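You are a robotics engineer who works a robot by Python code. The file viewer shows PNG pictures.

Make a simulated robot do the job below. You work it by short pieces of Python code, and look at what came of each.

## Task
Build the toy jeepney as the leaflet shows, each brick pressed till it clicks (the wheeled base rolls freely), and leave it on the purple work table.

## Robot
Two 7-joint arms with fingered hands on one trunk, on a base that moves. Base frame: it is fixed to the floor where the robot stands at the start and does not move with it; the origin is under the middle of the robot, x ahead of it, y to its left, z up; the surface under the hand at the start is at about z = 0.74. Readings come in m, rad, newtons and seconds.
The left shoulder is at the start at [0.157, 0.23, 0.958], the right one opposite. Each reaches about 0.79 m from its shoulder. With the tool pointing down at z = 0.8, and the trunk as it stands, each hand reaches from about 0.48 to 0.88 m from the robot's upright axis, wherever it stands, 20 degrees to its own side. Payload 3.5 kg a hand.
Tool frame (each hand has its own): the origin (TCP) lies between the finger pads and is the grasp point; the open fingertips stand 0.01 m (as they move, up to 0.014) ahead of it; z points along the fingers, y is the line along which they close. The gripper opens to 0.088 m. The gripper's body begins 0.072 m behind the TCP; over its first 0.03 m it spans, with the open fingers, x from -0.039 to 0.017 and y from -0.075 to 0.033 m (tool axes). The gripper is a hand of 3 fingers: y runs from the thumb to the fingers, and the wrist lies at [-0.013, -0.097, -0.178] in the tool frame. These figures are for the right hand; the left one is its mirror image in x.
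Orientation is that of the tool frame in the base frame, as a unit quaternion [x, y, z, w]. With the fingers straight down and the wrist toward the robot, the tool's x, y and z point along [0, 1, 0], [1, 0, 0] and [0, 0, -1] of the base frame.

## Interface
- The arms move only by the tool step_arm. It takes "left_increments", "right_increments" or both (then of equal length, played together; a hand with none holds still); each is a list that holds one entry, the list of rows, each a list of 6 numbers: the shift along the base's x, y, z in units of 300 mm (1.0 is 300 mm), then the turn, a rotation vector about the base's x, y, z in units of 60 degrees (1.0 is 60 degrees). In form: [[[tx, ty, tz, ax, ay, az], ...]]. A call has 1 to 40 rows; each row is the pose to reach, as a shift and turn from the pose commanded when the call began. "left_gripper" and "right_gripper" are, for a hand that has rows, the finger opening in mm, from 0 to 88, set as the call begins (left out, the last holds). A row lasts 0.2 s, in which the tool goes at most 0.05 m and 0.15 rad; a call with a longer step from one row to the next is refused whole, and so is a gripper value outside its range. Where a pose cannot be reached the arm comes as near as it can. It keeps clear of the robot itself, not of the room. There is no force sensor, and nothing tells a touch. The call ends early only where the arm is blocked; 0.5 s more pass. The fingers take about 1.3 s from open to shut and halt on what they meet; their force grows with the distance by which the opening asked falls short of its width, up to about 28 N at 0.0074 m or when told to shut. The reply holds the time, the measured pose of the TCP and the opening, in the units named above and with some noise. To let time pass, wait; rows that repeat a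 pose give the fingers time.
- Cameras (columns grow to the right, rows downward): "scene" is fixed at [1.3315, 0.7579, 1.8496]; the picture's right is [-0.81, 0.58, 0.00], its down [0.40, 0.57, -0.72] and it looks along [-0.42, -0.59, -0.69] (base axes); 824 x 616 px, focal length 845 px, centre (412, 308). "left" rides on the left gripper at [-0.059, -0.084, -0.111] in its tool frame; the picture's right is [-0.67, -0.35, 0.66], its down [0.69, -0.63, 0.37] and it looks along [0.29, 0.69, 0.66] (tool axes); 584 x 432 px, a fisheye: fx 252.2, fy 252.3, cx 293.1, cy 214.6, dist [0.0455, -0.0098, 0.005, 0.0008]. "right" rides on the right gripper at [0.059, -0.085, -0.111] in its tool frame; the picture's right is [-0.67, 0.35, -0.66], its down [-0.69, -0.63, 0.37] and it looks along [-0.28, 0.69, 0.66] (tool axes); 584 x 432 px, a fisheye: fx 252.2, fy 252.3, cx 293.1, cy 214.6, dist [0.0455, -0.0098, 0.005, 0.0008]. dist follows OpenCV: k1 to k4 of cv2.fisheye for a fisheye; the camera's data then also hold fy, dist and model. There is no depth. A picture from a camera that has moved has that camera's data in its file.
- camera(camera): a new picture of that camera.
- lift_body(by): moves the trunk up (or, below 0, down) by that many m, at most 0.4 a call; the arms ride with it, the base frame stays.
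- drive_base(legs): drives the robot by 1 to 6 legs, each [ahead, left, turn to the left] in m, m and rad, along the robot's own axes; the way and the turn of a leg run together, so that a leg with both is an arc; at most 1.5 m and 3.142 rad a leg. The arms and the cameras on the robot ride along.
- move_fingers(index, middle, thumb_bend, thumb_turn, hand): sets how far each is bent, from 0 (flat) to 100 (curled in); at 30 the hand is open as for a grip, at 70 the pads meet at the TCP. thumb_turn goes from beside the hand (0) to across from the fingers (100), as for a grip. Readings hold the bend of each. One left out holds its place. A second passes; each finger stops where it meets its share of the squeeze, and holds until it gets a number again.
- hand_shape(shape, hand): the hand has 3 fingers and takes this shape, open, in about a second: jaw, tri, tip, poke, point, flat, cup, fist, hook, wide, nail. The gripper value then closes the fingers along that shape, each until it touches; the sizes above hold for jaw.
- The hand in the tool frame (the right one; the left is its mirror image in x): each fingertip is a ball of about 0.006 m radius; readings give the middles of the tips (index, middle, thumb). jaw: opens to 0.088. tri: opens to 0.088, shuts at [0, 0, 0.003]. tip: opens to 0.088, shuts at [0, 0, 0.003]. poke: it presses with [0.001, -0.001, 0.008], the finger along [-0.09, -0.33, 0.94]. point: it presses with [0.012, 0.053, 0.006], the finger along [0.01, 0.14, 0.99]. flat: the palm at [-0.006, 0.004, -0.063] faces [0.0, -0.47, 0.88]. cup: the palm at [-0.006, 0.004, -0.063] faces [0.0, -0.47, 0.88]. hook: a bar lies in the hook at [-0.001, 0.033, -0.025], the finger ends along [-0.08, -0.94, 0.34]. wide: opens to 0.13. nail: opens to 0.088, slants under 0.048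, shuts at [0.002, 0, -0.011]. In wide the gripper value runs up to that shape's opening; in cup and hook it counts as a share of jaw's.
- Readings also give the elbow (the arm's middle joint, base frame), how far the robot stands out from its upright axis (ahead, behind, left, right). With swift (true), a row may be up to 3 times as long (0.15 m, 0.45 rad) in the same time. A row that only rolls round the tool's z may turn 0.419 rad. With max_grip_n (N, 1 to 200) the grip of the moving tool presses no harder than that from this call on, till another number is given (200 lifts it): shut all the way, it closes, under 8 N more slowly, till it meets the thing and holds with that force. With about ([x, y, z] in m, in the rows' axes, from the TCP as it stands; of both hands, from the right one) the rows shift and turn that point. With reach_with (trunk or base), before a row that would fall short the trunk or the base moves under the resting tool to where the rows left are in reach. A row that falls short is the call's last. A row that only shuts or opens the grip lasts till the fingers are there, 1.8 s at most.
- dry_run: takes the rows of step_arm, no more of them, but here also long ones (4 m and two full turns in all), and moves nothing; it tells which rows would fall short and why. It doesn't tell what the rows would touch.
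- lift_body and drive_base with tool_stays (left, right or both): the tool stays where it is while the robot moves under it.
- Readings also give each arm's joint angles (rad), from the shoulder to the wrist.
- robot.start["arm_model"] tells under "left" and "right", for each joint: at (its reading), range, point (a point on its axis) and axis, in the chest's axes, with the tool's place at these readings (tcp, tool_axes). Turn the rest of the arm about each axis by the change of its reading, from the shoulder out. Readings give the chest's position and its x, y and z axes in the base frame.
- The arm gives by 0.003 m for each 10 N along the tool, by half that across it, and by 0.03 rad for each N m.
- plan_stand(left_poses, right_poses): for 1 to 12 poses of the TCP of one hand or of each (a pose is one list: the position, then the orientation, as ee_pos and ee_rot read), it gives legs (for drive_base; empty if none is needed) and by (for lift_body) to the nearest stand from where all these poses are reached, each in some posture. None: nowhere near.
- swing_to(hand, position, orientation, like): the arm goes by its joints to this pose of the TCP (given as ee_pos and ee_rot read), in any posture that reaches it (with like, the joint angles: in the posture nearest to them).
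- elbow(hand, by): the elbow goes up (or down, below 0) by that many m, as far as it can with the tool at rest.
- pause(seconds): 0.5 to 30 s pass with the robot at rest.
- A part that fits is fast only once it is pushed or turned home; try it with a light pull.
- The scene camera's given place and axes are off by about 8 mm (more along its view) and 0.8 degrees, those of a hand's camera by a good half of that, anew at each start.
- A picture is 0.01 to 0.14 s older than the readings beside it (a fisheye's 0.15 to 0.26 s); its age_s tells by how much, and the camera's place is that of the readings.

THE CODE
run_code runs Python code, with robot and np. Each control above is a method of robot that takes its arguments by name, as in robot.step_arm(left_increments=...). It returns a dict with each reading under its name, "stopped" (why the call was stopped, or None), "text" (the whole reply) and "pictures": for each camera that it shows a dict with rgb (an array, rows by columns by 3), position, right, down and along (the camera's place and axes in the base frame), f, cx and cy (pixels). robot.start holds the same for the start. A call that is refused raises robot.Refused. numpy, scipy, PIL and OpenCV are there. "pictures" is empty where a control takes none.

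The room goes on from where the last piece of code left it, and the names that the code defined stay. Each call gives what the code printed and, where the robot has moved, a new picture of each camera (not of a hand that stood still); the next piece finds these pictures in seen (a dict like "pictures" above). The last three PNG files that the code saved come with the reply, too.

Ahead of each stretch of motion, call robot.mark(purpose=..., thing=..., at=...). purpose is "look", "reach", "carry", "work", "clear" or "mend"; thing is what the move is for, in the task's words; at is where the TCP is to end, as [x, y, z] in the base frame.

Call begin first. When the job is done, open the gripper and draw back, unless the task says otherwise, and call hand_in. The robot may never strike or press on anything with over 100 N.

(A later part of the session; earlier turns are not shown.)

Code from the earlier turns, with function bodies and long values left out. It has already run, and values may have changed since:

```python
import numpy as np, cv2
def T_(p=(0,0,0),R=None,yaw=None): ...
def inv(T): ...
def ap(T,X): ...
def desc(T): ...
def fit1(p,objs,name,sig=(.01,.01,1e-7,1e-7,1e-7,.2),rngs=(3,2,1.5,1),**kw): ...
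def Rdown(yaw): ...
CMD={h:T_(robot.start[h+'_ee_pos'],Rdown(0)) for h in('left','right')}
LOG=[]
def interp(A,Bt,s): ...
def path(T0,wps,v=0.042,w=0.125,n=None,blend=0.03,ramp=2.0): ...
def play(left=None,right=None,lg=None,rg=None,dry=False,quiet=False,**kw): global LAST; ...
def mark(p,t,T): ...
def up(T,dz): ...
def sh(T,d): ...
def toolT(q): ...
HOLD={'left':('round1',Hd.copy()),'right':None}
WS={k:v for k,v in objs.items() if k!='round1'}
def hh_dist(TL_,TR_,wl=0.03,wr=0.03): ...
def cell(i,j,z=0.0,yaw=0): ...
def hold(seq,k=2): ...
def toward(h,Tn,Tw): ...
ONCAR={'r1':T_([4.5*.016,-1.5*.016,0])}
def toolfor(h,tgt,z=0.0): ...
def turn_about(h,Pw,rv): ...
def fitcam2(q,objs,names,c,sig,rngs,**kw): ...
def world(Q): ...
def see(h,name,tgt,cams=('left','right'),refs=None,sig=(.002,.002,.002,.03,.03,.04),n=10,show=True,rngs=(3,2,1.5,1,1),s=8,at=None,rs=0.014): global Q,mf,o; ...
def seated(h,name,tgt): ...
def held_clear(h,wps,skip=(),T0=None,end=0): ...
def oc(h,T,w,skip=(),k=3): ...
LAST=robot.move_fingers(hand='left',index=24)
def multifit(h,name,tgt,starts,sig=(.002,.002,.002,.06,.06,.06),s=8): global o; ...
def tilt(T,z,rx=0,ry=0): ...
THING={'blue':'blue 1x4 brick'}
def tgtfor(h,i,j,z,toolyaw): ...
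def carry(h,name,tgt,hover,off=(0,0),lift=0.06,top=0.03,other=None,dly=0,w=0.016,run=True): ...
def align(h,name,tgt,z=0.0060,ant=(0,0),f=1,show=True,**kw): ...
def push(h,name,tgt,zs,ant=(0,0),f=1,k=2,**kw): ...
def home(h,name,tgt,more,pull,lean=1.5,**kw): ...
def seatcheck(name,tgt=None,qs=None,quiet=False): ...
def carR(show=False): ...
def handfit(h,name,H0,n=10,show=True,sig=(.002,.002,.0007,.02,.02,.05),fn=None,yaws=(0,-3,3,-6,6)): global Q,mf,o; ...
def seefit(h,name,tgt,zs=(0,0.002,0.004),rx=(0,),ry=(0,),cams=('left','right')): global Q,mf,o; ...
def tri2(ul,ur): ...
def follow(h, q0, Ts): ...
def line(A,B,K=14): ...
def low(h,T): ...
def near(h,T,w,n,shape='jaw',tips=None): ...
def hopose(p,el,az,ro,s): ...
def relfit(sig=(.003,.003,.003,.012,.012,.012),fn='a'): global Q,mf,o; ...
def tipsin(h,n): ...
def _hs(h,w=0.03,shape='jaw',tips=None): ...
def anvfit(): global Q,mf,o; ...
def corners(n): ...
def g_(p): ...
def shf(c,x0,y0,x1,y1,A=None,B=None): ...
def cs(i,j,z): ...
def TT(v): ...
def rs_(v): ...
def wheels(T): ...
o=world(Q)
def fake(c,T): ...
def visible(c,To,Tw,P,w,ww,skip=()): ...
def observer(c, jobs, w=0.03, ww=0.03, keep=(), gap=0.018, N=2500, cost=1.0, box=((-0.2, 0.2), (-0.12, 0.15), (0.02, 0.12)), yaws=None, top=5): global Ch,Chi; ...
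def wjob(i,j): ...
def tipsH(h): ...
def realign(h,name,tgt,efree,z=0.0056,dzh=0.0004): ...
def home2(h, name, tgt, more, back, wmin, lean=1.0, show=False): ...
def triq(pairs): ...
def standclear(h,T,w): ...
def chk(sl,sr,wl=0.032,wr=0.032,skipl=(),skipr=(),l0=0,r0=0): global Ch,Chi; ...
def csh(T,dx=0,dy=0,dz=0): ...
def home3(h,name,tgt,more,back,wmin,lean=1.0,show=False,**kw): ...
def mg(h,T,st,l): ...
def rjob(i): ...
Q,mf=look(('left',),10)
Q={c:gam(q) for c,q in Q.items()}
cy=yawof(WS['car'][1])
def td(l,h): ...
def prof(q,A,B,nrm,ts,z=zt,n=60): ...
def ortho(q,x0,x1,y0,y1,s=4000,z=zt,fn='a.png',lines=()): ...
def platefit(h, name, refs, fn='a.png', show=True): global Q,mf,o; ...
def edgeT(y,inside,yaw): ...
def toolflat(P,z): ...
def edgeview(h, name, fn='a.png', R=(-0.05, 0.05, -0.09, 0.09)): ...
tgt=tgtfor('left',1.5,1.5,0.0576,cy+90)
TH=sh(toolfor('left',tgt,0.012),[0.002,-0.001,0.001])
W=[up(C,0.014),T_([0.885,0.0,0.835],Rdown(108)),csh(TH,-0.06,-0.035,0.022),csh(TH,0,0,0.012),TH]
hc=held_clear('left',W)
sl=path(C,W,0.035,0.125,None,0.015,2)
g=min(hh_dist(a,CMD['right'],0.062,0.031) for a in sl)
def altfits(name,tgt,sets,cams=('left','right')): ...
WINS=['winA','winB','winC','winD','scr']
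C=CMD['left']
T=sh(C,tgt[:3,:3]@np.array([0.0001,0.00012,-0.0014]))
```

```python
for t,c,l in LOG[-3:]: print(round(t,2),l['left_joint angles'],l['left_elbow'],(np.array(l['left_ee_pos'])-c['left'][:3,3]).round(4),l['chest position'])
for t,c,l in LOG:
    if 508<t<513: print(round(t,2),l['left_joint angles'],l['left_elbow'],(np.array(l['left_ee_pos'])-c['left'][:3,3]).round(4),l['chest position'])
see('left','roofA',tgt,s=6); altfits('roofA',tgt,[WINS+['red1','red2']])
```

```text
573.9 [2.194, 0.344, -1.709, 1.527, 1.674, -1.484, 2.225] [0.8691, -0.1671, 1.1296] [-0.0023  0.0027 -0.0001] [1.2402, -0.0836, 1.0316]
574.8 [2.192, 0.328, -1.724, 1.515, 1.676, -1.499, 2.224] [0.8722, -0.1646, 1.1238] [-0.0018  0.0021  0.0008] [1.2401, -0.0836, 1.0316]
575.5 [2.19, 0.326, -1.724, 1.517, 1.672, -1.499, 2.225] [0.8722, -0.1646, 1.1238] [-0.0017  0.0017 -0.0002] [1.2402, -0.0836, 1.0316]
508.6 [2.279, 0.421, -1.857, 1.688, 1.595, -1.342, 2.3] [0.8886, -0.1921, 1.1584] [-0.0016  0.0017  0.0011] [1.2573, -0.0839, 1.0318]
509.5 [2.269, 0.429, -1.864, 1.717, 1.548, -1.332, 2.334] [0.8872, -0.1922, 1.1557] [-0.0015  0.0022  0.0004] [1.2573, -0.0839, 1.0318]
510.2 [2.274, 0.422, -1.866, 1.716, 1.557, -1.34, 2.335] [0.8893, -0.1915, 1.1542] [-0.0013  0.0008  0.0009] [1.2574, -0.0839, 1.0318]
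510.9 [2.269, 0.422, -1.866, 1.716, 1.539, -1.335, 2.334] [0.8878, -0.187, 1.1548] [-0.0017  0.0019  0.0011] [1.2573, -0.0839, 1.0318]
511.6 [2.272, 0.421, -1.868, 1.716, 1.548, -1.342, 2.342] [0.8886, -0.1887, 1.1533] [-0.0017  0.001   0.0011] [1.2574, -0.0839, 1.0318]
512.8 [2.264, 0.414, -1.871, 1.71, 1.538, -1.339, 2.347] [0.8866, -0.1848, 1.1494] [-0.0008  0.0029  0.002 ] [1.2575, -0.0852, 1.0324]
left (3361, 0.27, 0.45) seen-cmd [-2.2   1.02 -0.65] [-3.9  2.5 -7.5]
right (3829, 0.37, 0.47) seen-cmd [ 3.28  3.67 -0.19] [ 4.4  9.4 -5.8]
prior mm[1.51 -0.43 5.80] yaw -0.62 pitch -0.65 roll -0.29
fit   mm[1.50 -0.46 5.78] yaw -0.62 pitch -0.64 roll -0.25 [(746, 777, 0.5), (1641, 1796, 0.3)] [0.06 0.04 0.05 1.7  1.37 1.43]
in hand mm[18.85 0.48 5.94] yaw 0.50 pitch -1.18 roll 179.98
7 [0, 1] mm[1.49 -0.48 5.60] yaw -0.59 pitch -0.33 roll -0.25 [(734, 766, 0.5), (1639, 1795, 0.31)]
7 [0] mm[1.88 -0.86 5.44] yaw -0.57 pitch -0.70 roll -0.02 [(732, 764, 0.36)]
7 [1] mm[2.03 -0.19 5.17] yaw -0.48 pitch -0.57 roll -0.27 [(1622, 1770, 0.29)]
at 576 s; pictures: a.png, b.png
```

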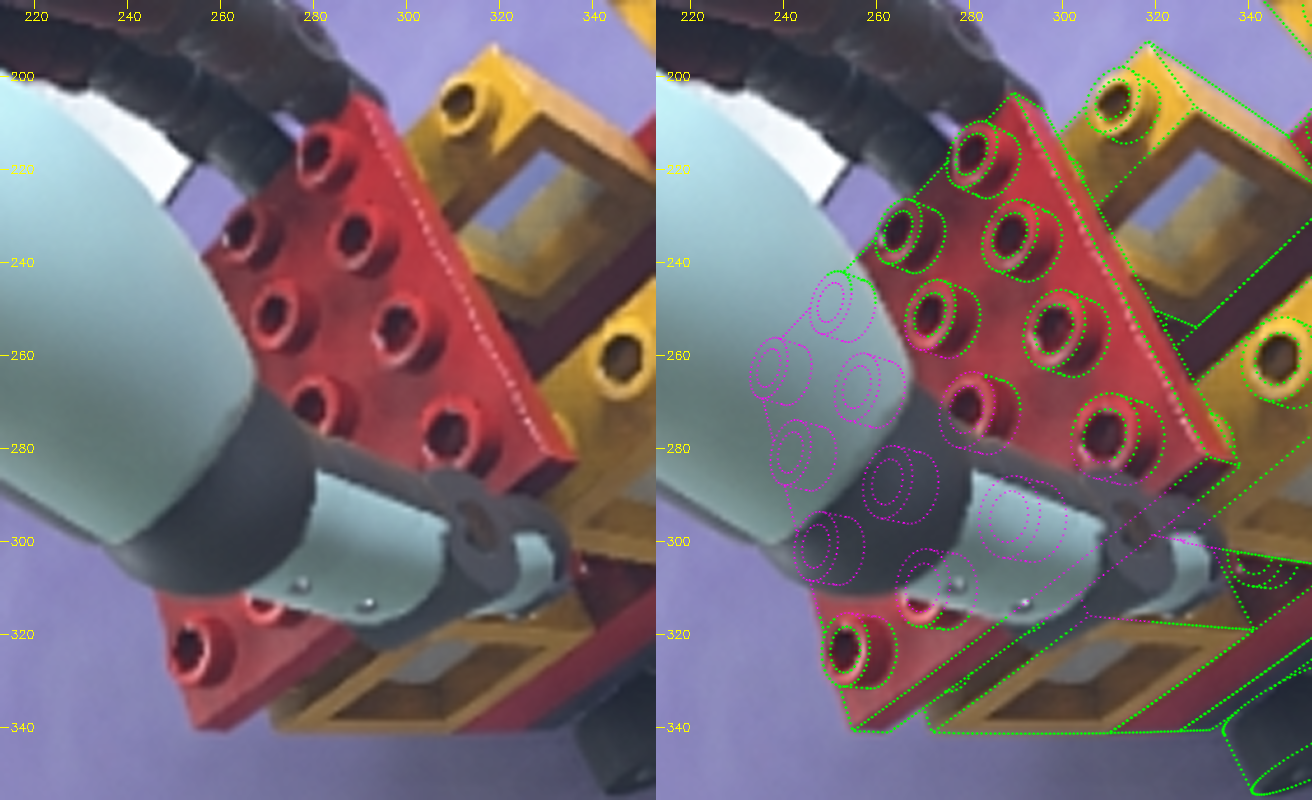

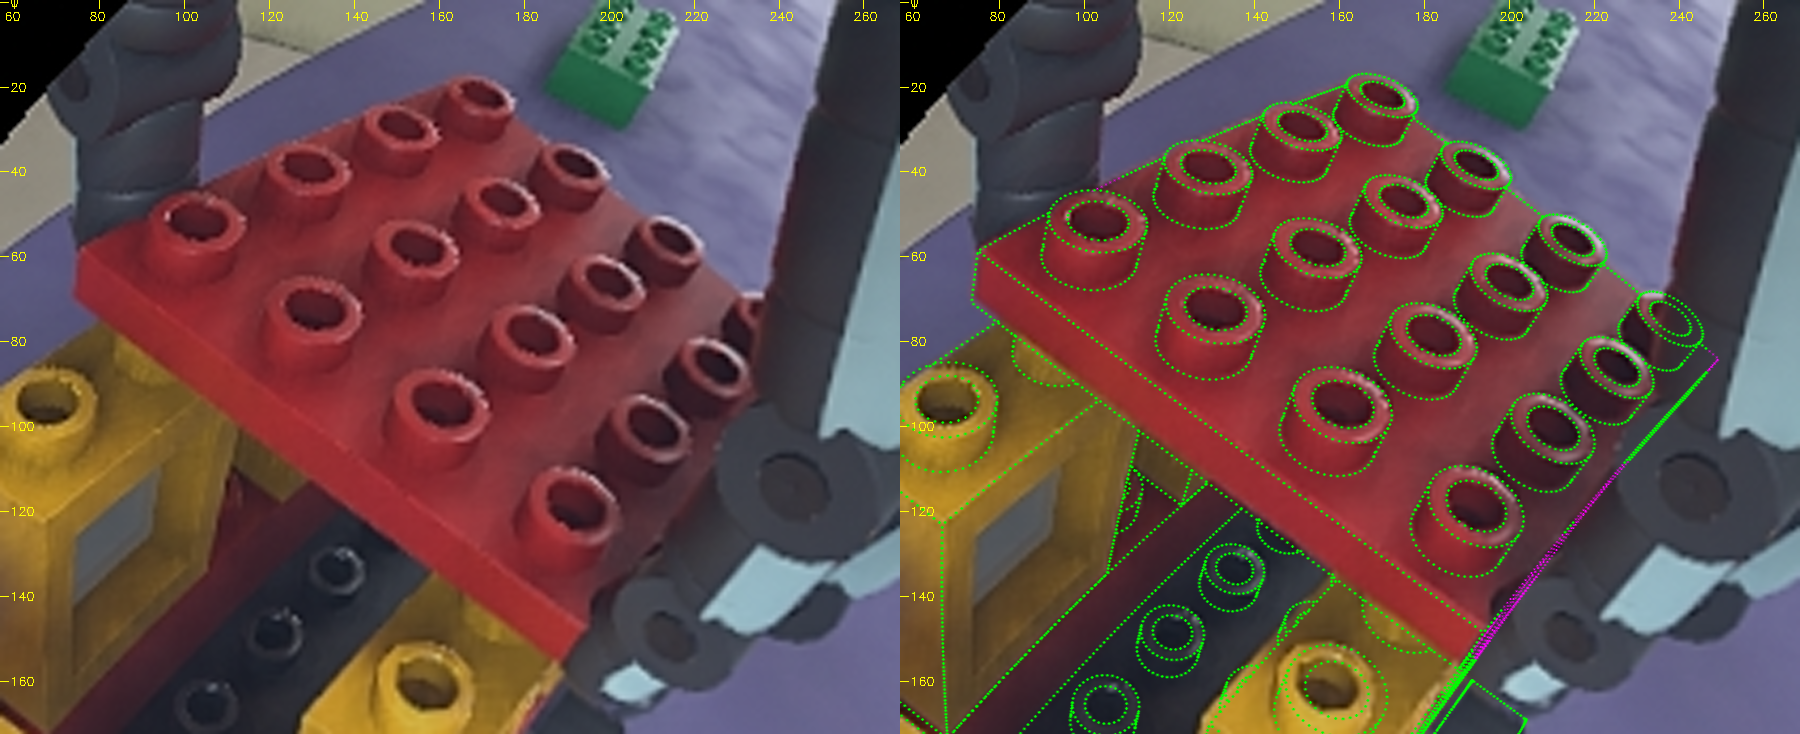

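```python
def wait(s=0.5):
    global LAST
    LAST=robot.pause(seconds=s); return LAST
l=wait(0.5); print(l['clock'],l['left_joint angles'],l['left_fingertips'])
see('left','roofA',tgt,show=False)
```

```text
576.0 [2.19, 0.326, -1.726, 1.517, 1.672, -1.499, 2.225] [[-0.0068, 0.0354, 0.0028], [0.0075, 0.036, 0.0027], [0.0003, -0.0353, 0.0028]]
left (3531, 0.28, 0.46) seen-cmd [-2.21  1.69 -1.22] [-5.8  2.1 -6.3]
right (3816, 0.38, 0.47) seen-cmd [ 3.29  3.7  -0.15] [ 4.3  9.4 -6. ]
prior mm[0.86 -0.58 5.24] yaw -0.55 pitch -0.74 roll -0.21
fit   mm[1.09 -0.80 5.13] yaw -0.95 pitch -0.68 roll -0.20 [(743, 768, 0.47), (1661, 1794, 0.3)] [0.06 0.04 0.05 1.7  1.38 1.4 ]
in hand mm[19.07 0.70 6.06] yaw 0.90 pitch -1.23 roll 179.97
at 576 s; pictures: scene
```

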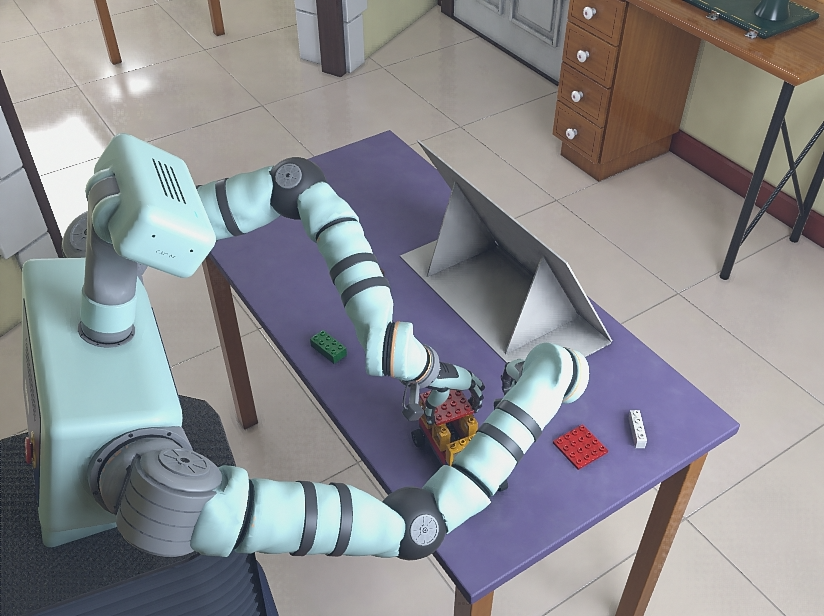

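```python
l=wait(0.6); print(l['clock'],l['left_joint angles'],l['left_fingertips'],l['left_grip_width'],l['left_bend'])
see('left','roofA',tgt,show=False)
```

```text
576.6 [2.19, 0.326, -1.726, 1.517, 1.672, -1.499, 2.225] [[-0.0068, 0.0354, 0.0028], [0.0075, 0.036, 0.0027], [-0.0006, -0.0352, 0.0028]] 0.0584 [43.0, 43.0, 44.0, 99.0]
left (3540, 0.28, 0.46) seen-cmd [-2.16  1.7  -1.09] [-6.5  2.7 -6.2]
right (3808, 0.38, 0.47) seen-cmd [ 3.28  3.71 -0.13] [ 4.1  9.4 -5.9]
prior mm[1.06 -0.75 5.28] yaw -0.95 pitch -0.73 roll -0.23
fit   mm[0.76 -0.61 5.16] yaw -0.51 pitch -0.56 roll -0.19 [(743, 774, 0.42), (1663, 1798, 0.32)] [0.06 0.04 0.05 1.71 1.37 1.42]
in hand mm[18.76 0.56 6.16] yaw 0.46 pitch -1.40 roll -179.98
at 577 s; pictures: scene
```

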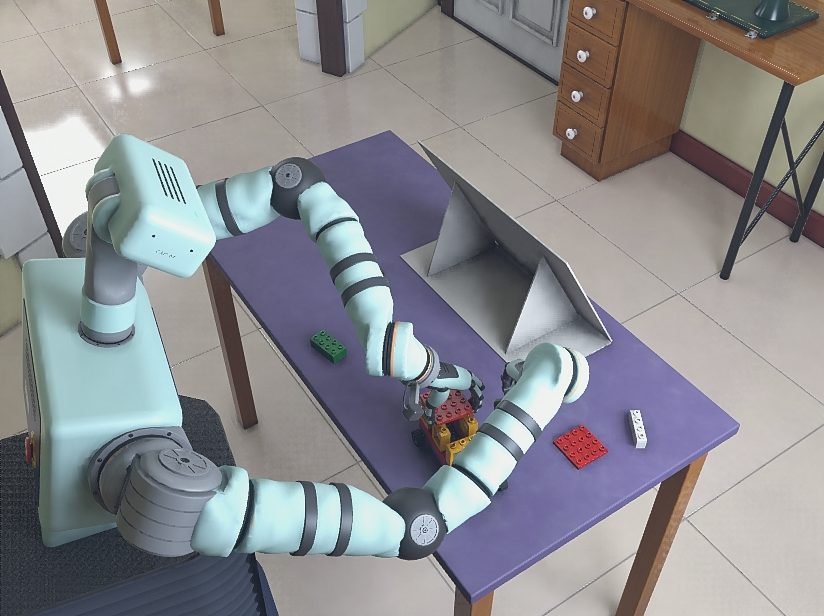

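```python
def nudge(h,name,tgt,d,yaw=0,k=4,**kw):
    # shift the held part by d (target axes) and turn it about its middle
    P=o[name][1]; C=CMD[h]; T=sh(turn_about(h,P[:3,3],np.array([0,0,np.radians(yaw)])),tgt[:3,:3]@np.array(d))
    return play(**{h:[interp(C,T,0.5)]+[T]*k},quiet=True,**kw)
r=nudge('left','roofA',tgt,[-0.0007,0.0005,0.0002],0.35,k=4,lg=55,max_grip_n=25); print(r['clock'],r['left_grip_width'],r['left_fingertips'])
see('left','roofA',tgt,show=False)
l=wait(0.5); print(l['left_grip_width'],l['left_fingertips']); see('left','roofA',tgt,show=False)
```

```text
577.7 0.0582 [[-0.0068, 0.0354, 0.0028], [0.0078, 0.0355, 0.003], [-0.0006, -0.0352, 0.0028]]
left (3477, 0.26, 0.47) seen-cmd [-1.96  1.09 -1.14] [ -5.7   2.8 -13. ]
right (3772, 0.38, 0.47) seen-cmd [ 3.3   3.71 -0.13] [ 4.3  9.7 -6. ]
prior mm[0.61 0.08 5.30] yaw -0.54 pitch -0.51 roll -0.21
fit   mm[0.63 0.51 5.48] yaw 0.49 pitch -0.72 roll -0.27 [(743, 783, 0.46), (1659, 1793, 0.31)] [0.06 0.04 0.05 1.7  1.37 1.41]
in hand mm[18.79 0.13 5.98] yaw -0.57 pitch -1.19 roll 179.99
0.0582 [[-0.0068, 0.0354, 0.0028], [0.0078, 0.0355, 0.003], [-0.0006, -0.0352, 0.0028]]
left (3463, 0.26, 0.47) seen-cmd [-2.    1.07 -1.14] [ -5.5   2.5 -13. ]
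right (3778, 0.37, 0.47) seen-cmd [ 3.3   3.69 -0.15] [ 4.4  9.6 -5.8]
prior mm[0.66 0.47 5.48] yaw 0.48 pitch -0.70 roll -0.25
fit   mm[0.66 0.49 5.45] yaw 0.51 pitch -0.72 roll -0.28 [(742, 783, 0.48), (1656, 1794, 0.31)] [0.06 0.04 0.05 1.7  1.37 1.42]
in hand mm[18.79 0.11 6.00] yaw -0.60 pitch -1.18 roll 179.96
at 578 s; pictures: scene
```

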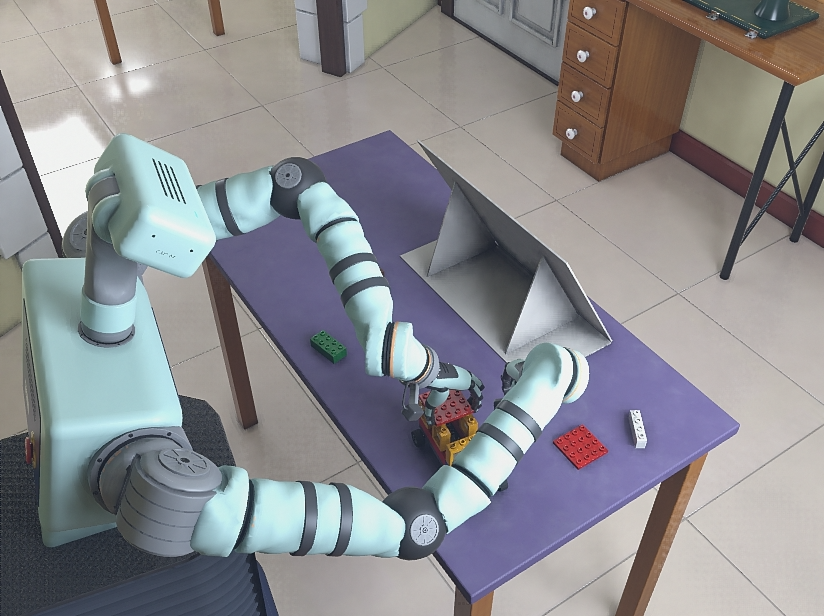

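```python
r=nudge('left','roofA',tgt,[-0.00066,-0.0006,0.0],-0.75,k=4)
see('left','roofA',tgt,show=False); print(corners('roofA'))
```

```text
left (3469, 0.27, 0.46) seen-cmd [-2.08  1.3  -0.92] [-5.8  1.7 -8.3]
right (3740, 0.37, 0.47) seen-cmd [ 3.3   3.71 -0.13] [ 4.3  9.6 -5.9]
prior mm[-0.21 -0.14 5.67] yaw 0.03 pitch -0.72 roll -0.23
fit   mm[-0.06 -0.13 5.90] yaw -0.18 pitch -0.83 roll -0.20 [(752, 778, 0.45), (1648, 1787, 0.31)] [0.06 0.04 0.05 1.69 1.35 1.4 ]
in hand mm[18.94 0.11 5.78] yaw -0.39 pitch -1.08 roll 179.99
[[-32.  -31.8   5.5]
 [-31.8  31.8   5.3]
 [ 31.6 -32.    6.5]
 [ 31.8  31.6   6.2]]
at 580 s; pictures: scene
```

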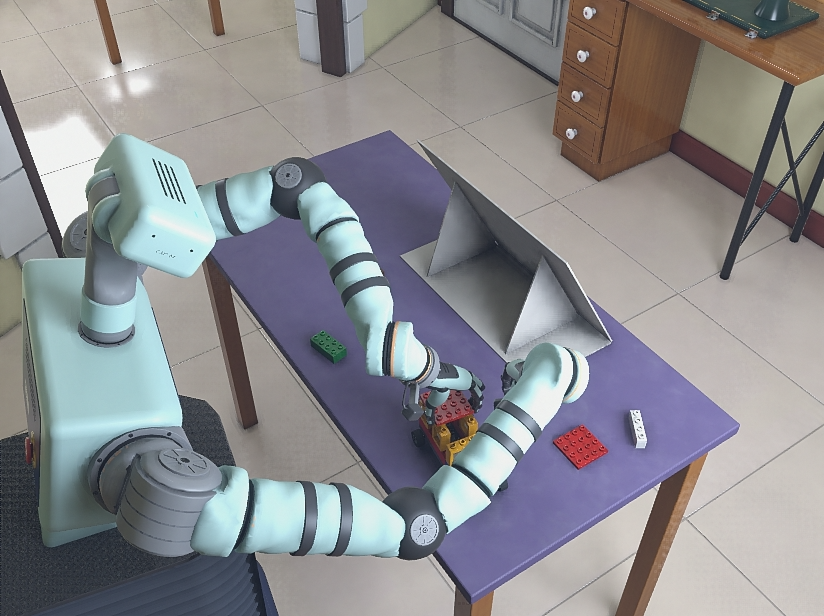

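```python
mark('work',THING['roofA'],toolfor('left',tgt))
C=CMD['left']; r=play(left=[up(C,-d/1000) for d in(0.4,0.9,1.4,2.0,2.8,3.8,4.8,4.8,4.8)])
seefit('left','roofA',tgt,zs=(0.002,0.0035,0.0046),ry=(0,-2)); print(corners('roofA'))
```

```text
t=581.9 stopped: None
  left [0.7937, 0.1306, 0.8368] err mm [-2.1  0.3  2.4] rot mrad [-4.  6. -5.] w 0.0593 tips [[-8.3, 35.2, 4.4], [7.8, 35.5, 3.0], [-0.3, -35.7, 3.3]]
left (3468, 0.27, 0.46) seen-cmd [-2.19  1.15  0.89] [-5.   5.2 -7.7]
right (3683, 0.36, 0.48) seen-cmd [ 3.63  3.82 -0.26] [ 4.7  8.4 -5.5]
fit   mm[-0.11 -0.31 3.95] yaw -0.40 pitch -0.76 roll -0.99 0.81 [(739, 777, 0.43), (1646, 1774, 0.31)]
in hand mm[18.76 0.21 4.73] yaw -0.13 pitch -1.14 roll 179.39
[[-32.1 -31.9   4.1]
 [-31.7  31.7   3. ]
 [ 31.5 -32.3   4.9]
 [ 31.9  31.3   3.8]]
at 582 s; pictures: scene, a.png, b.png
```

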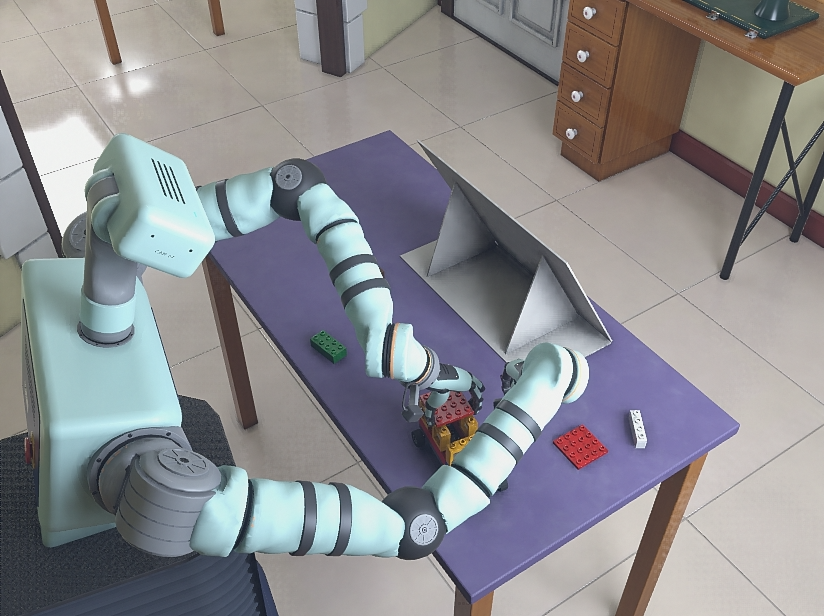

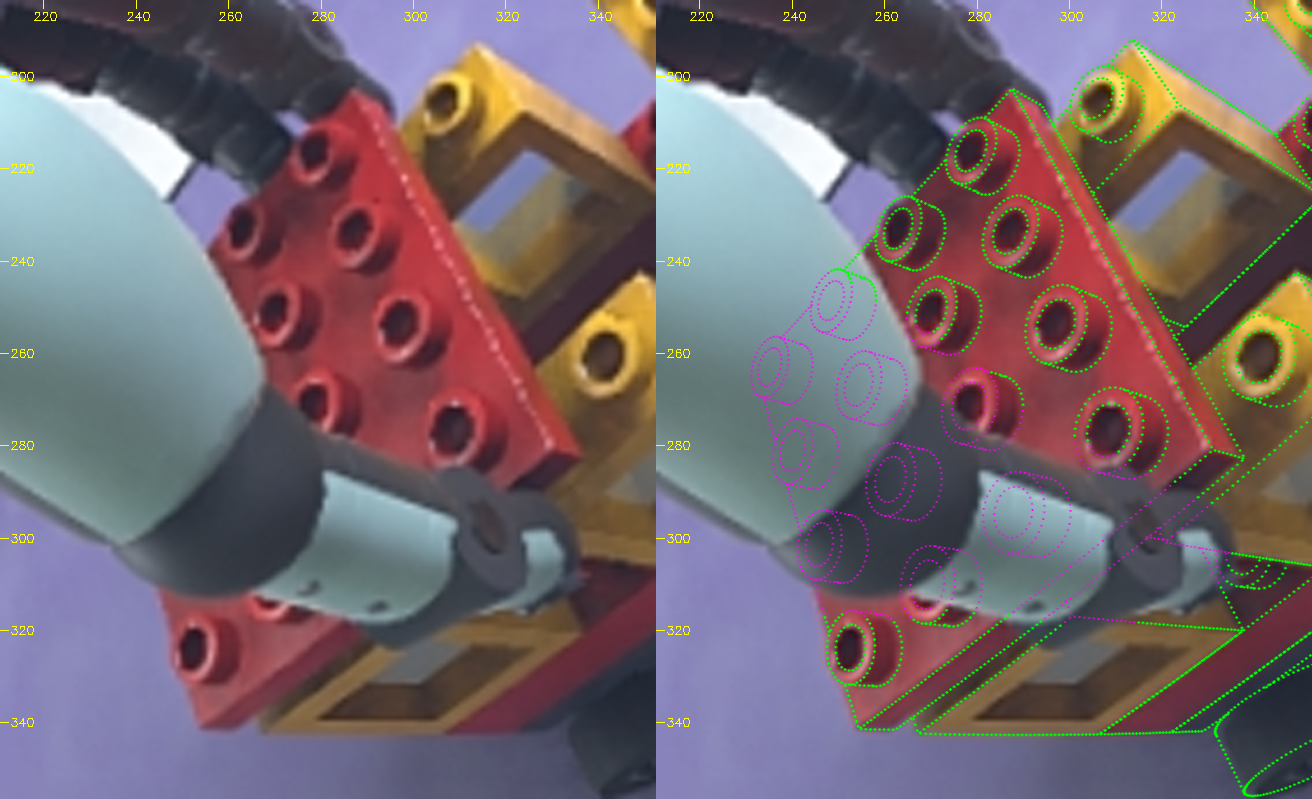

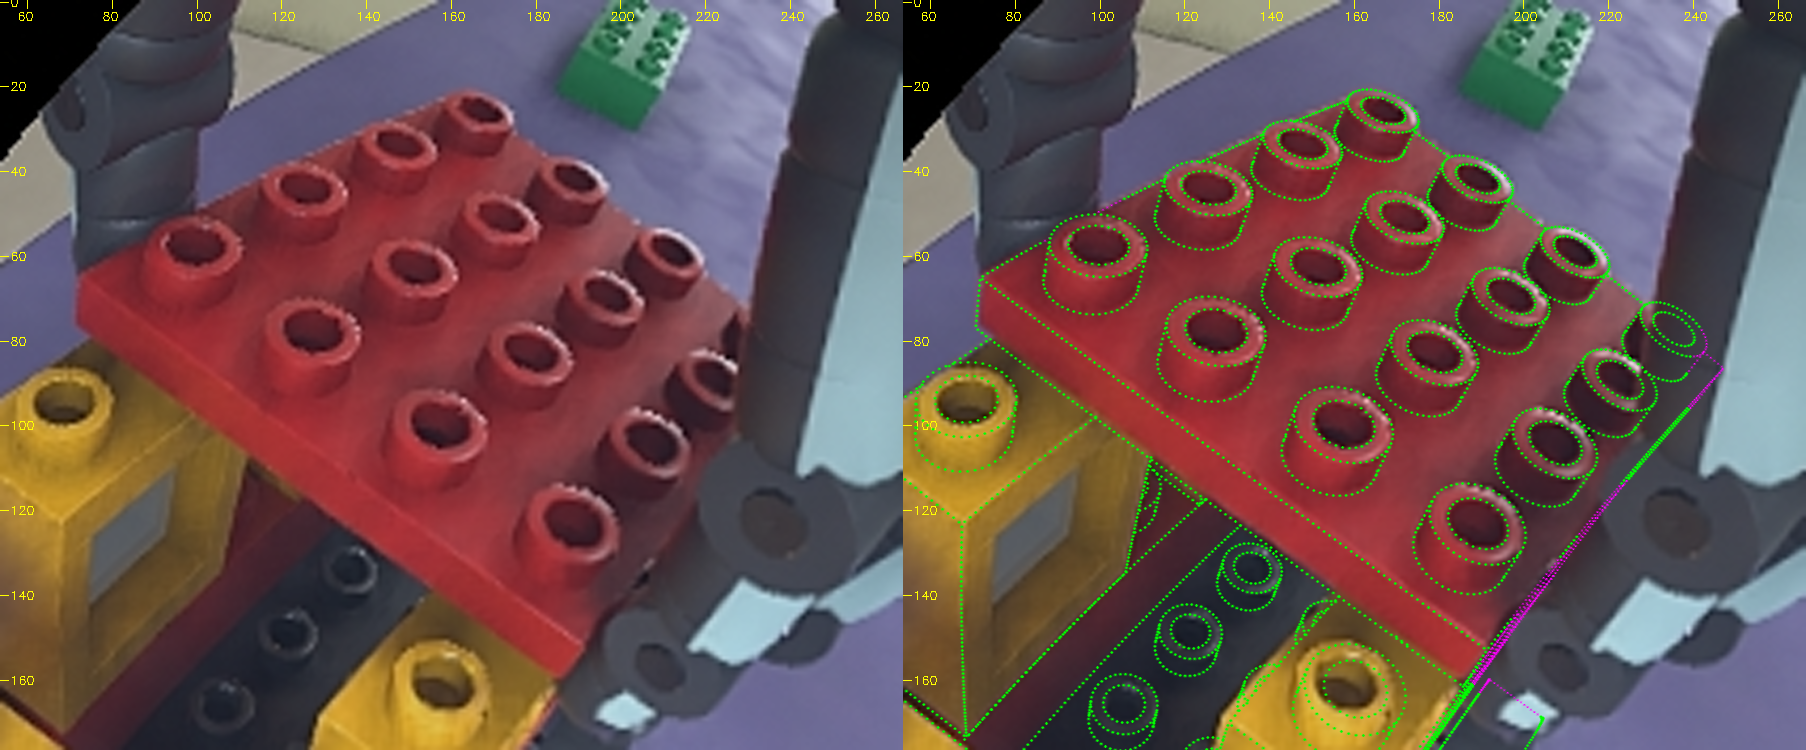

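```python
P=o['roofA'][1]; WS['roofA']=(WS['roofA'][0],P.copy()); C=CMD['left']; HOLD['left']=None
TP=T_(ap(tgt,[[0.002,0,0.0064+0.014]])[0],Rdown(cy+90)); eoff=np.array([-0.0021,0.0012,-0.001]); TPc=sh(TP,-eoff)
mark('work',THING['roofA'],TP)
C1=up(C,0.0013); r=play(left=[C1,C1,up(C,0.006),up(interp(C,TPc,0.3),0.014),up(TPc,0.012)],lg=74,max_grip_n=12)
seefit(None,'roofA',tgt,zs=(0.002,0.0035,0.0046)); print(corners('roofA'))
```

```text
t=583.4 stopped: None
  left [0.7891, 0.1101, 0.8624] err mm [-2.2  0.4  1.7] rot mrad [ -6.   1. -10.] w 0.0746 tips [[-7.4, 42.5, 3.7], [7.4, 43.4, 2.4], [-0.4, -44.3, 2.1]]
left (3116, 0.26, 0.45) seen-cmd [-1.67  2.7  -1.66] [ -4.7   3.8 -10.9]
right (3900, 0.37, 0.49) seen-cmd [3.29 3.52 0.  ] [ 4.   9.1 -6.2]
fit   mm[-0.02 -0.29 3.94] yaw -0.26 pitch -0.66 roll -0.77 0.88 [(1129, 1171, 0.43), (1849, 1898, 0.31)]
[[-32.  -31.9   4. ]
 [-31.7  31.6   3.1]
 [ 31.6 -32.2   4.7]
 [ 31.9  31.4   3.9]]
at 583 s; pictures: scene, left, a.png, b.png
```

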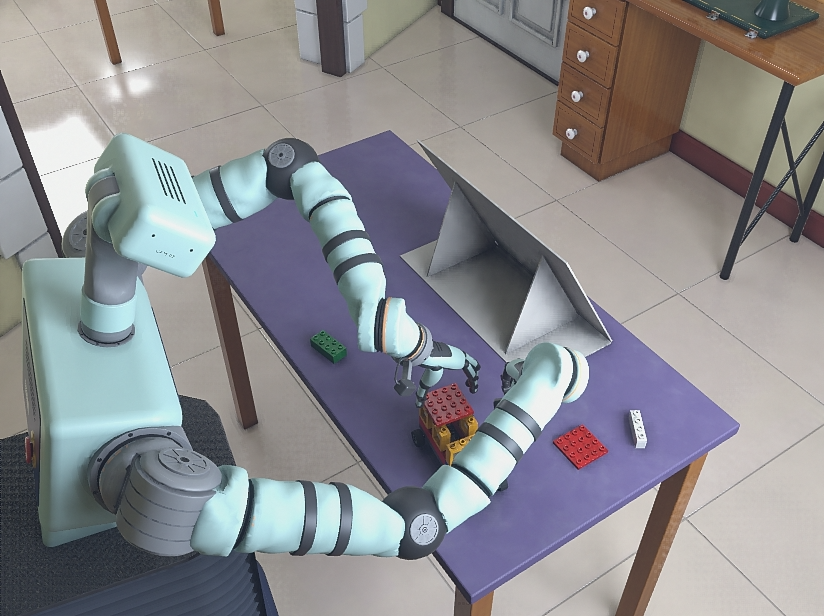

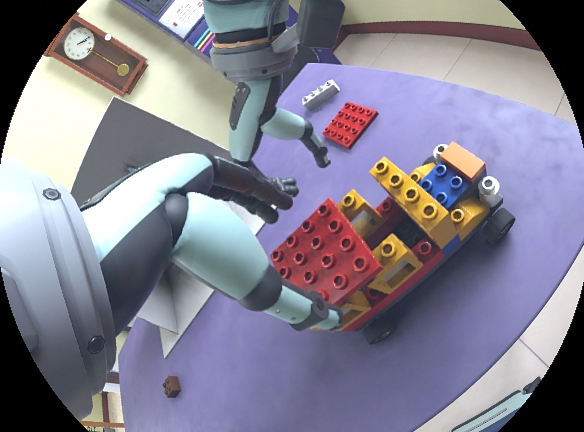

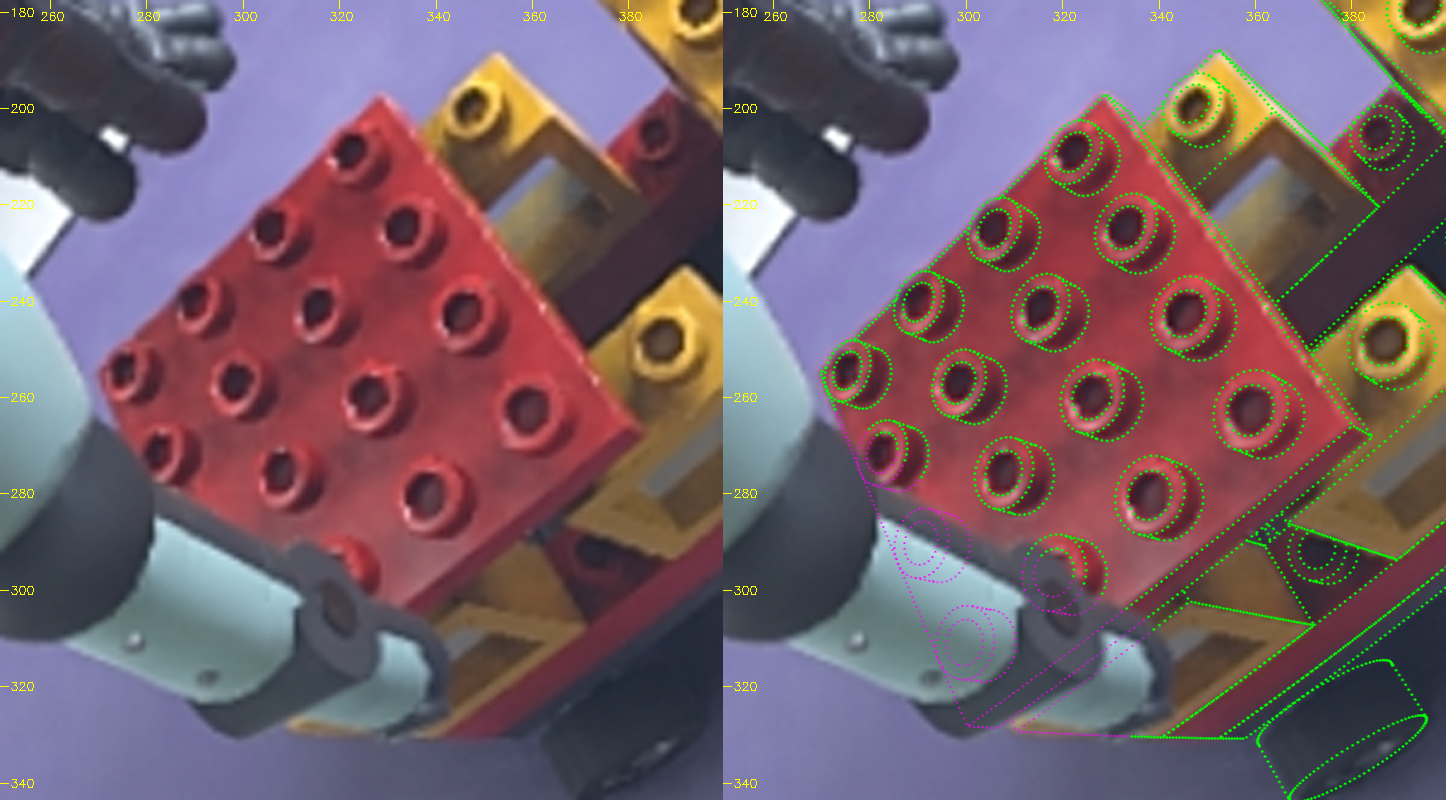

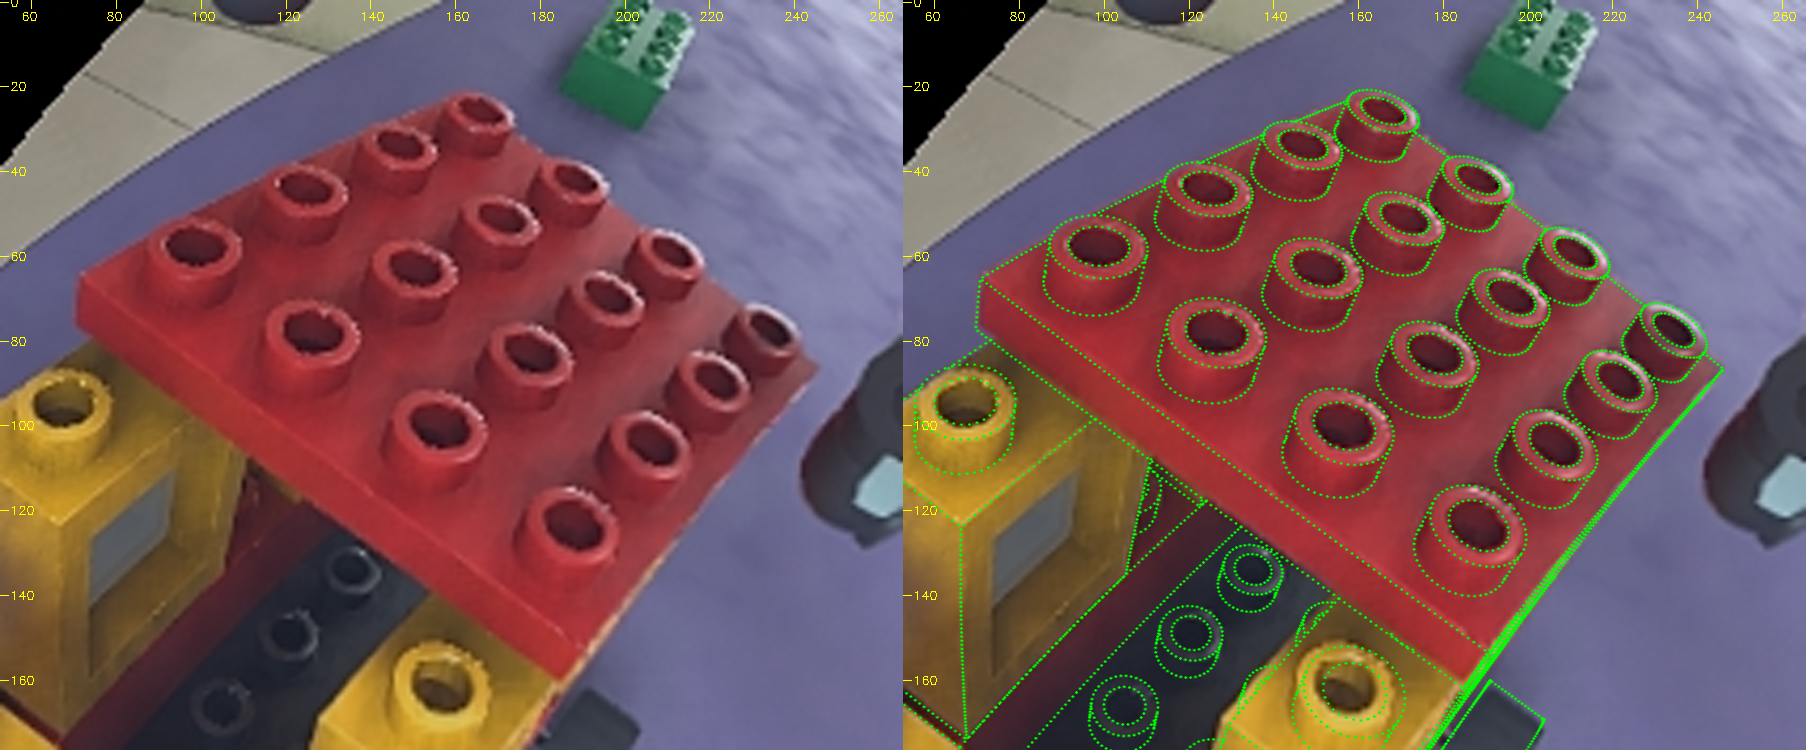

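```python
TPc=toward('left',toolT(Q['left']),TP); TPc[:3,:3]=TP[:3,:3]; TPc[2,3]=TP[2,3]+0.001; C=CMD['left']
seq=[interp(C,up(TPc,0.012),(k+1)/4) for k in range(4)]+[up(TPc,d/1000) for d in(10,6.5,4,1.5,-1.5,-4.5,-7.5,-10,-12,-12,-12)]
r=play(left=seq,lg=5,max_grip_n=200)
seefit(None,'roofA',tgt,zs=(0,0.001,0.0025)); print(corners('roofA'))
```

```text
t=588.1 stopped: None
  left [0.7898, 0.1094, 0.8499] err mm [-1.1  1.2 13.2] rot mrad [ 4.  8. -3.] w 0.0035 tips [[-7.3, 8.5, 3.0], [7.6, 8.4, 3.5], [0.1, -8.8, 2.6]]
left (3182, 0.27, 0.46) seen-cmd [-2.64  0.56 11.31] [ 3.7  5.9 -7.4]
right (3916, 0.27, 0.51) seen-cmd [4.61 1.78 0.37] [ 5.8  9.1 -5.5]
fit   mm[0.18 -0.01 -0.28] yaw 0.05 pitch -0.12 roll 0.04 0.81 [(1077, 1126, 0.41), (1336, 1406, 0.37)]
[[-31.6 -31.8  -0.4]
 [-31.6  31.8  -0.3]
 [ 32.  -31.8  -0.2]
 [ 32.   31.8  -0.2]]
at 588 s; pictures: scene, left, a.png, b.png
```

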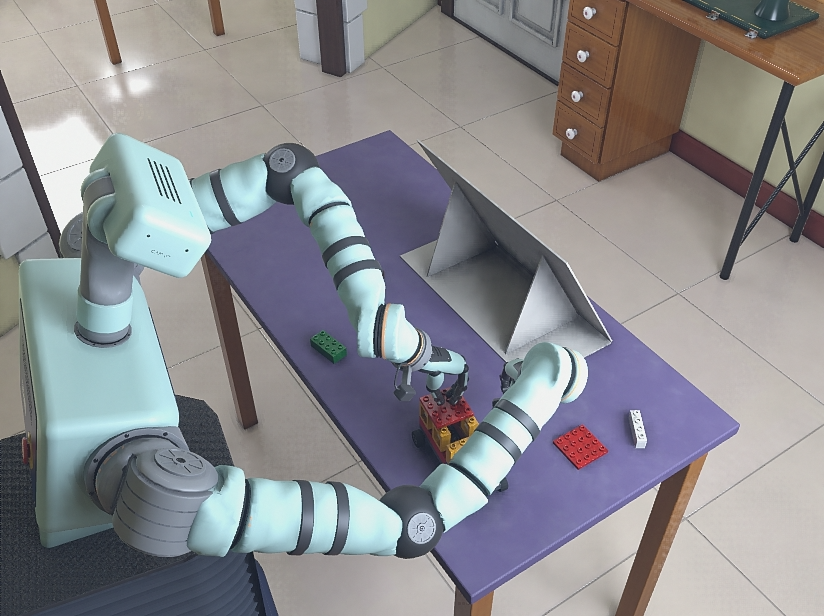

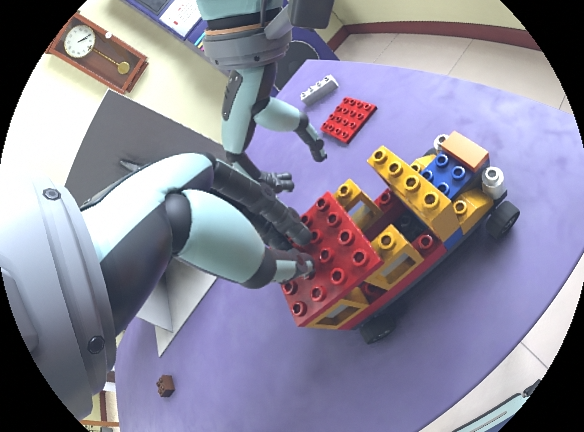

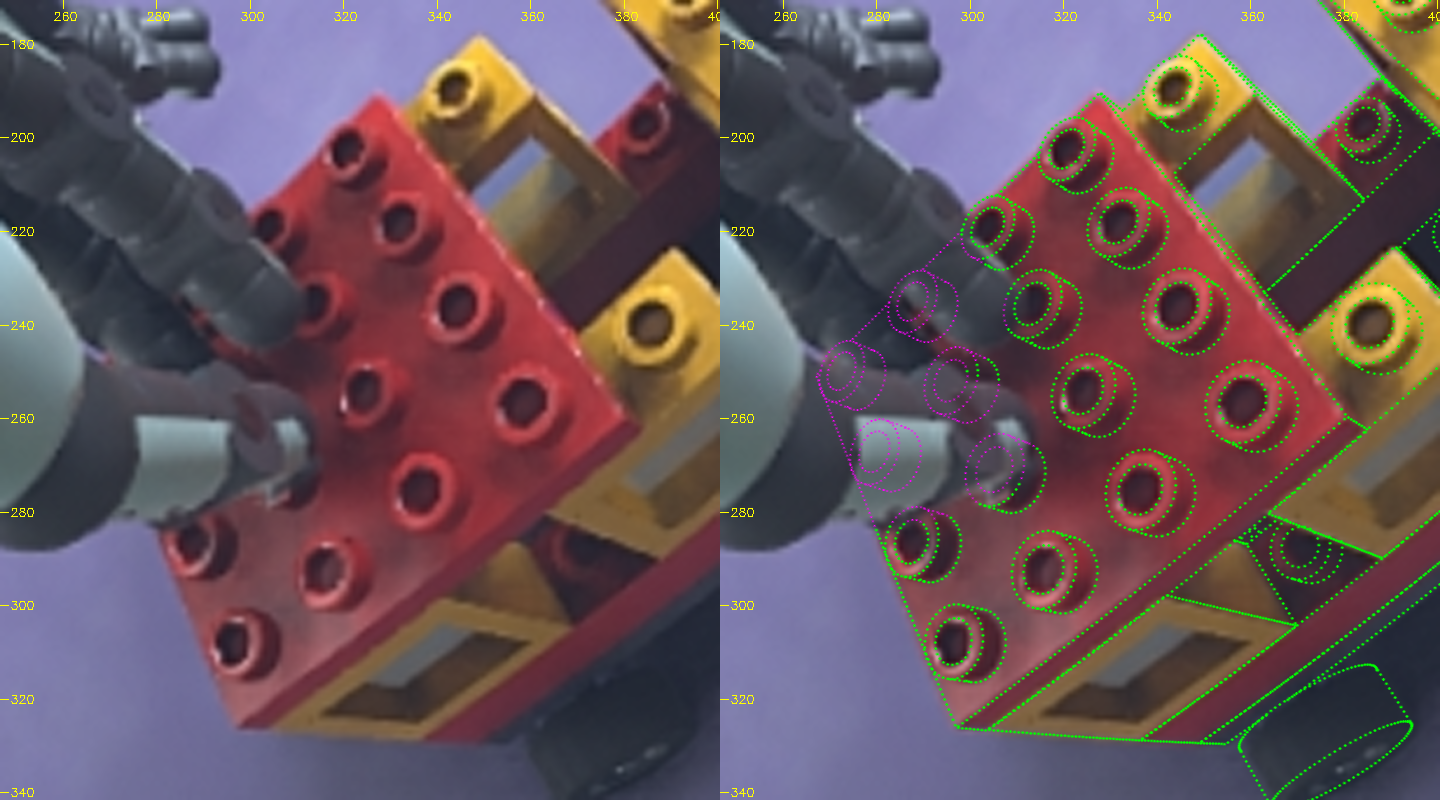

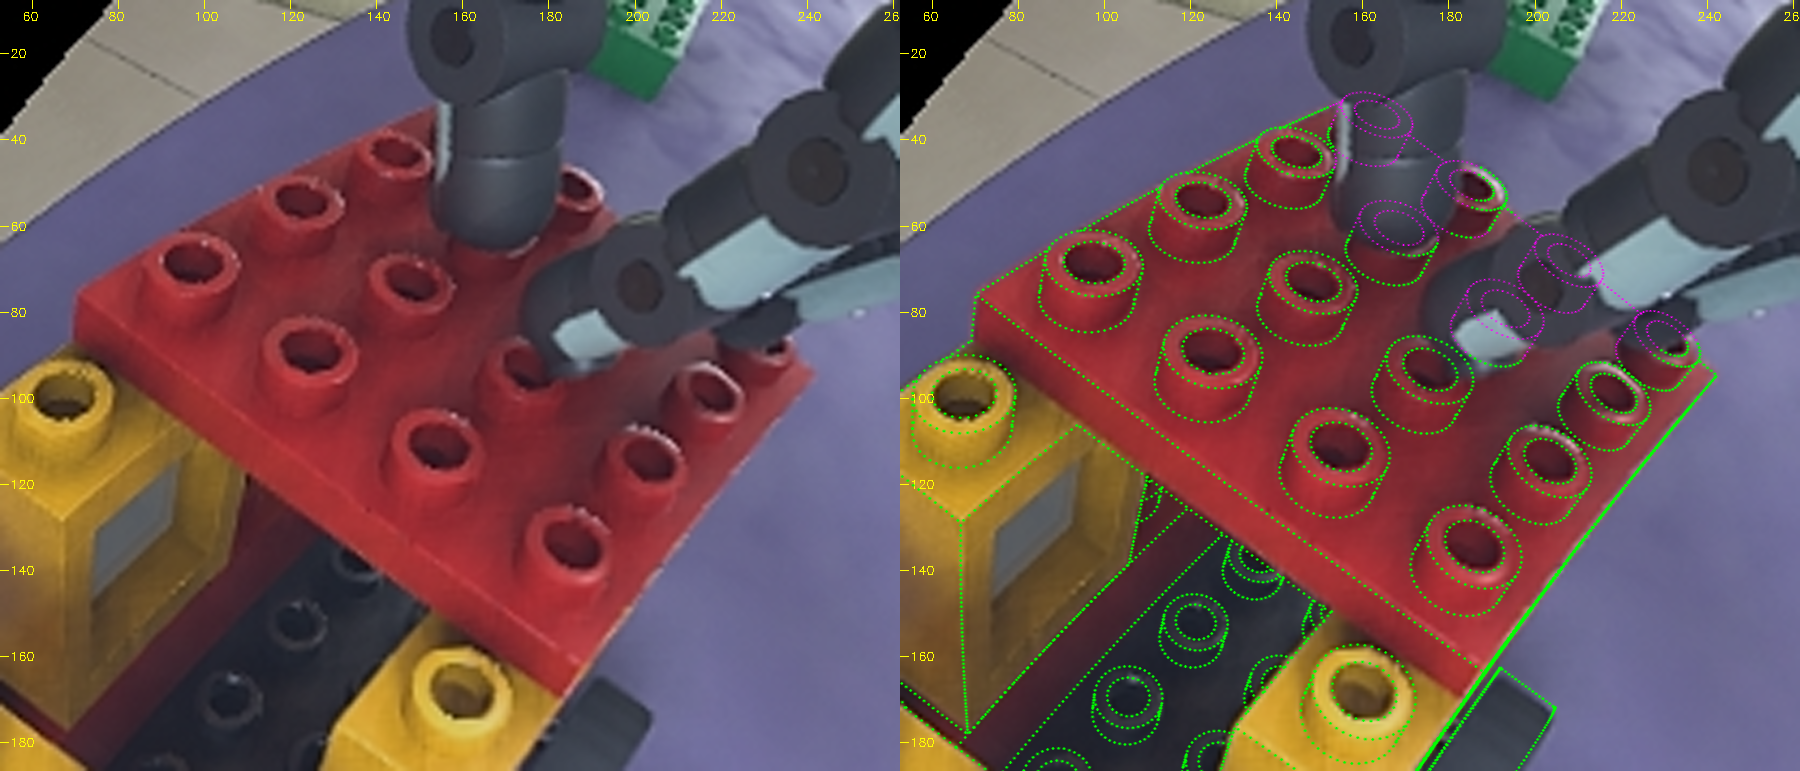

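```python
mark('clear',THING['roofA'],up(TPc,0.012))
r=play(left=[up(TPc,d/1000) for d in(-6,0,5,10,12)])
seefit(None,'roofA',tgt,zs=(0,0.001)); print(corners('roofA'))
seated('left','roofA',tgt)
TwB=T_(ap(cell(5.5,1.5,0.0576+0.0075),[[0.019,0,0]])[0],Rdown(cy+90))
res=observer('left',[(TwB,cell(5.5,1.5,0.0576),'p44')],ww=0.064,keep=[sh(up(TwB,0.03),[-0.05,0.05,0])],cost=0.4,top=8,box=((-0.2,0.0),(-0.16,0.16),(0.03,0.13)),gap=0.025)
```

```text
t=590.0 stopped: None
  left [0.7891, 0.1088, 0.861] err mm [-1.8  0.6  0.3] rot mrad [-4. -1. -4.] w 0.0052 tips [[-7.3, 8.5, 3.0], [7.6, 8.4, 3.5], [-0.4, -10.6, 3.4]]
left (3078, 0.25, 0.45) seen-cmd [-2.44  1.46 -1.46] [-4.   0.8 -8.8]
right (3846, 0.36, 0.5) seen-cmd [3.16 3.54 0.4 ] [ 5.1  8.8 -6.6]
fit   mm[0.18 0.01 -0.22] yaw -0.09 pitch -0.09 roll -0.09 0.85 [(1123, 1163, 0.4), (1602, 1672, 0.31)]
[[-31.7 -31.7  -0.2]
 [-31.6  31.9  -0.3]
 [ 31.9 -31.8  -0.1]
 [ 32.   31.8  -0.2]]
0.214 sd 0.184 gap 33 [-1.4000e-02  1.0900e-01  4.4000e-02  9.5381e+01] [ 1.8  0.2 -1.2  0.6  2.1 -1.1 -0.3]
0.220 sd 0.187 gap 32 [-2.1000e-02  1.0300e-01  6.2000e-02  8.0286e+01] [ 1.9  0.  -1.1  0.2  2.3 -1.4 -0.7]
0.221 sd 0.187 gap 27 [-2.6000e-02  9.6000e-02  5.0000e-02  7.6274e+01] [ 1.8  0.1 -1.1  0.2  2.3 -1.4 -0.7]
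0.221 sd 0.189 gap 54 [-3.6000e-02  1.2200e-01  5.0000e-02  9.3147e+01] [ 1.8  0.2 -1.2  0.5  2.1 -1.2 -0.4]
0.223 sd 0.192 gap 61 [-4.600e-02  1.260e-01  7.200e-02  9.541e+01] [ 1.8  0.3 -1.2  0.6  2.1 -1.2 -0.3]
0.225 sd 0.194 gap 35 [-1.900e-02  1.240e-01  8.100e-02  9.747e+01] [ 1.9  0.1 -1.1  0.5  2.1 -1.2 -0.3]
0.227 sd 0.198 gap 28 [-1.50000e-02  1.14000e-01  1.00000e-01  1.00691e+02] [ 1.9  0.2 -1.2  0.7  2.1 -1.2 -0.1]
0.228 sd 0.202 gap 42 [-2.40000e-02  9.70000e-02  4.00000e-02  1.10811e+02] [ 1.8  0.4 -1.4  1.   1.8 -0.9  0.3]
at 590 s; pictures: scene, left, a.png, b.png
```

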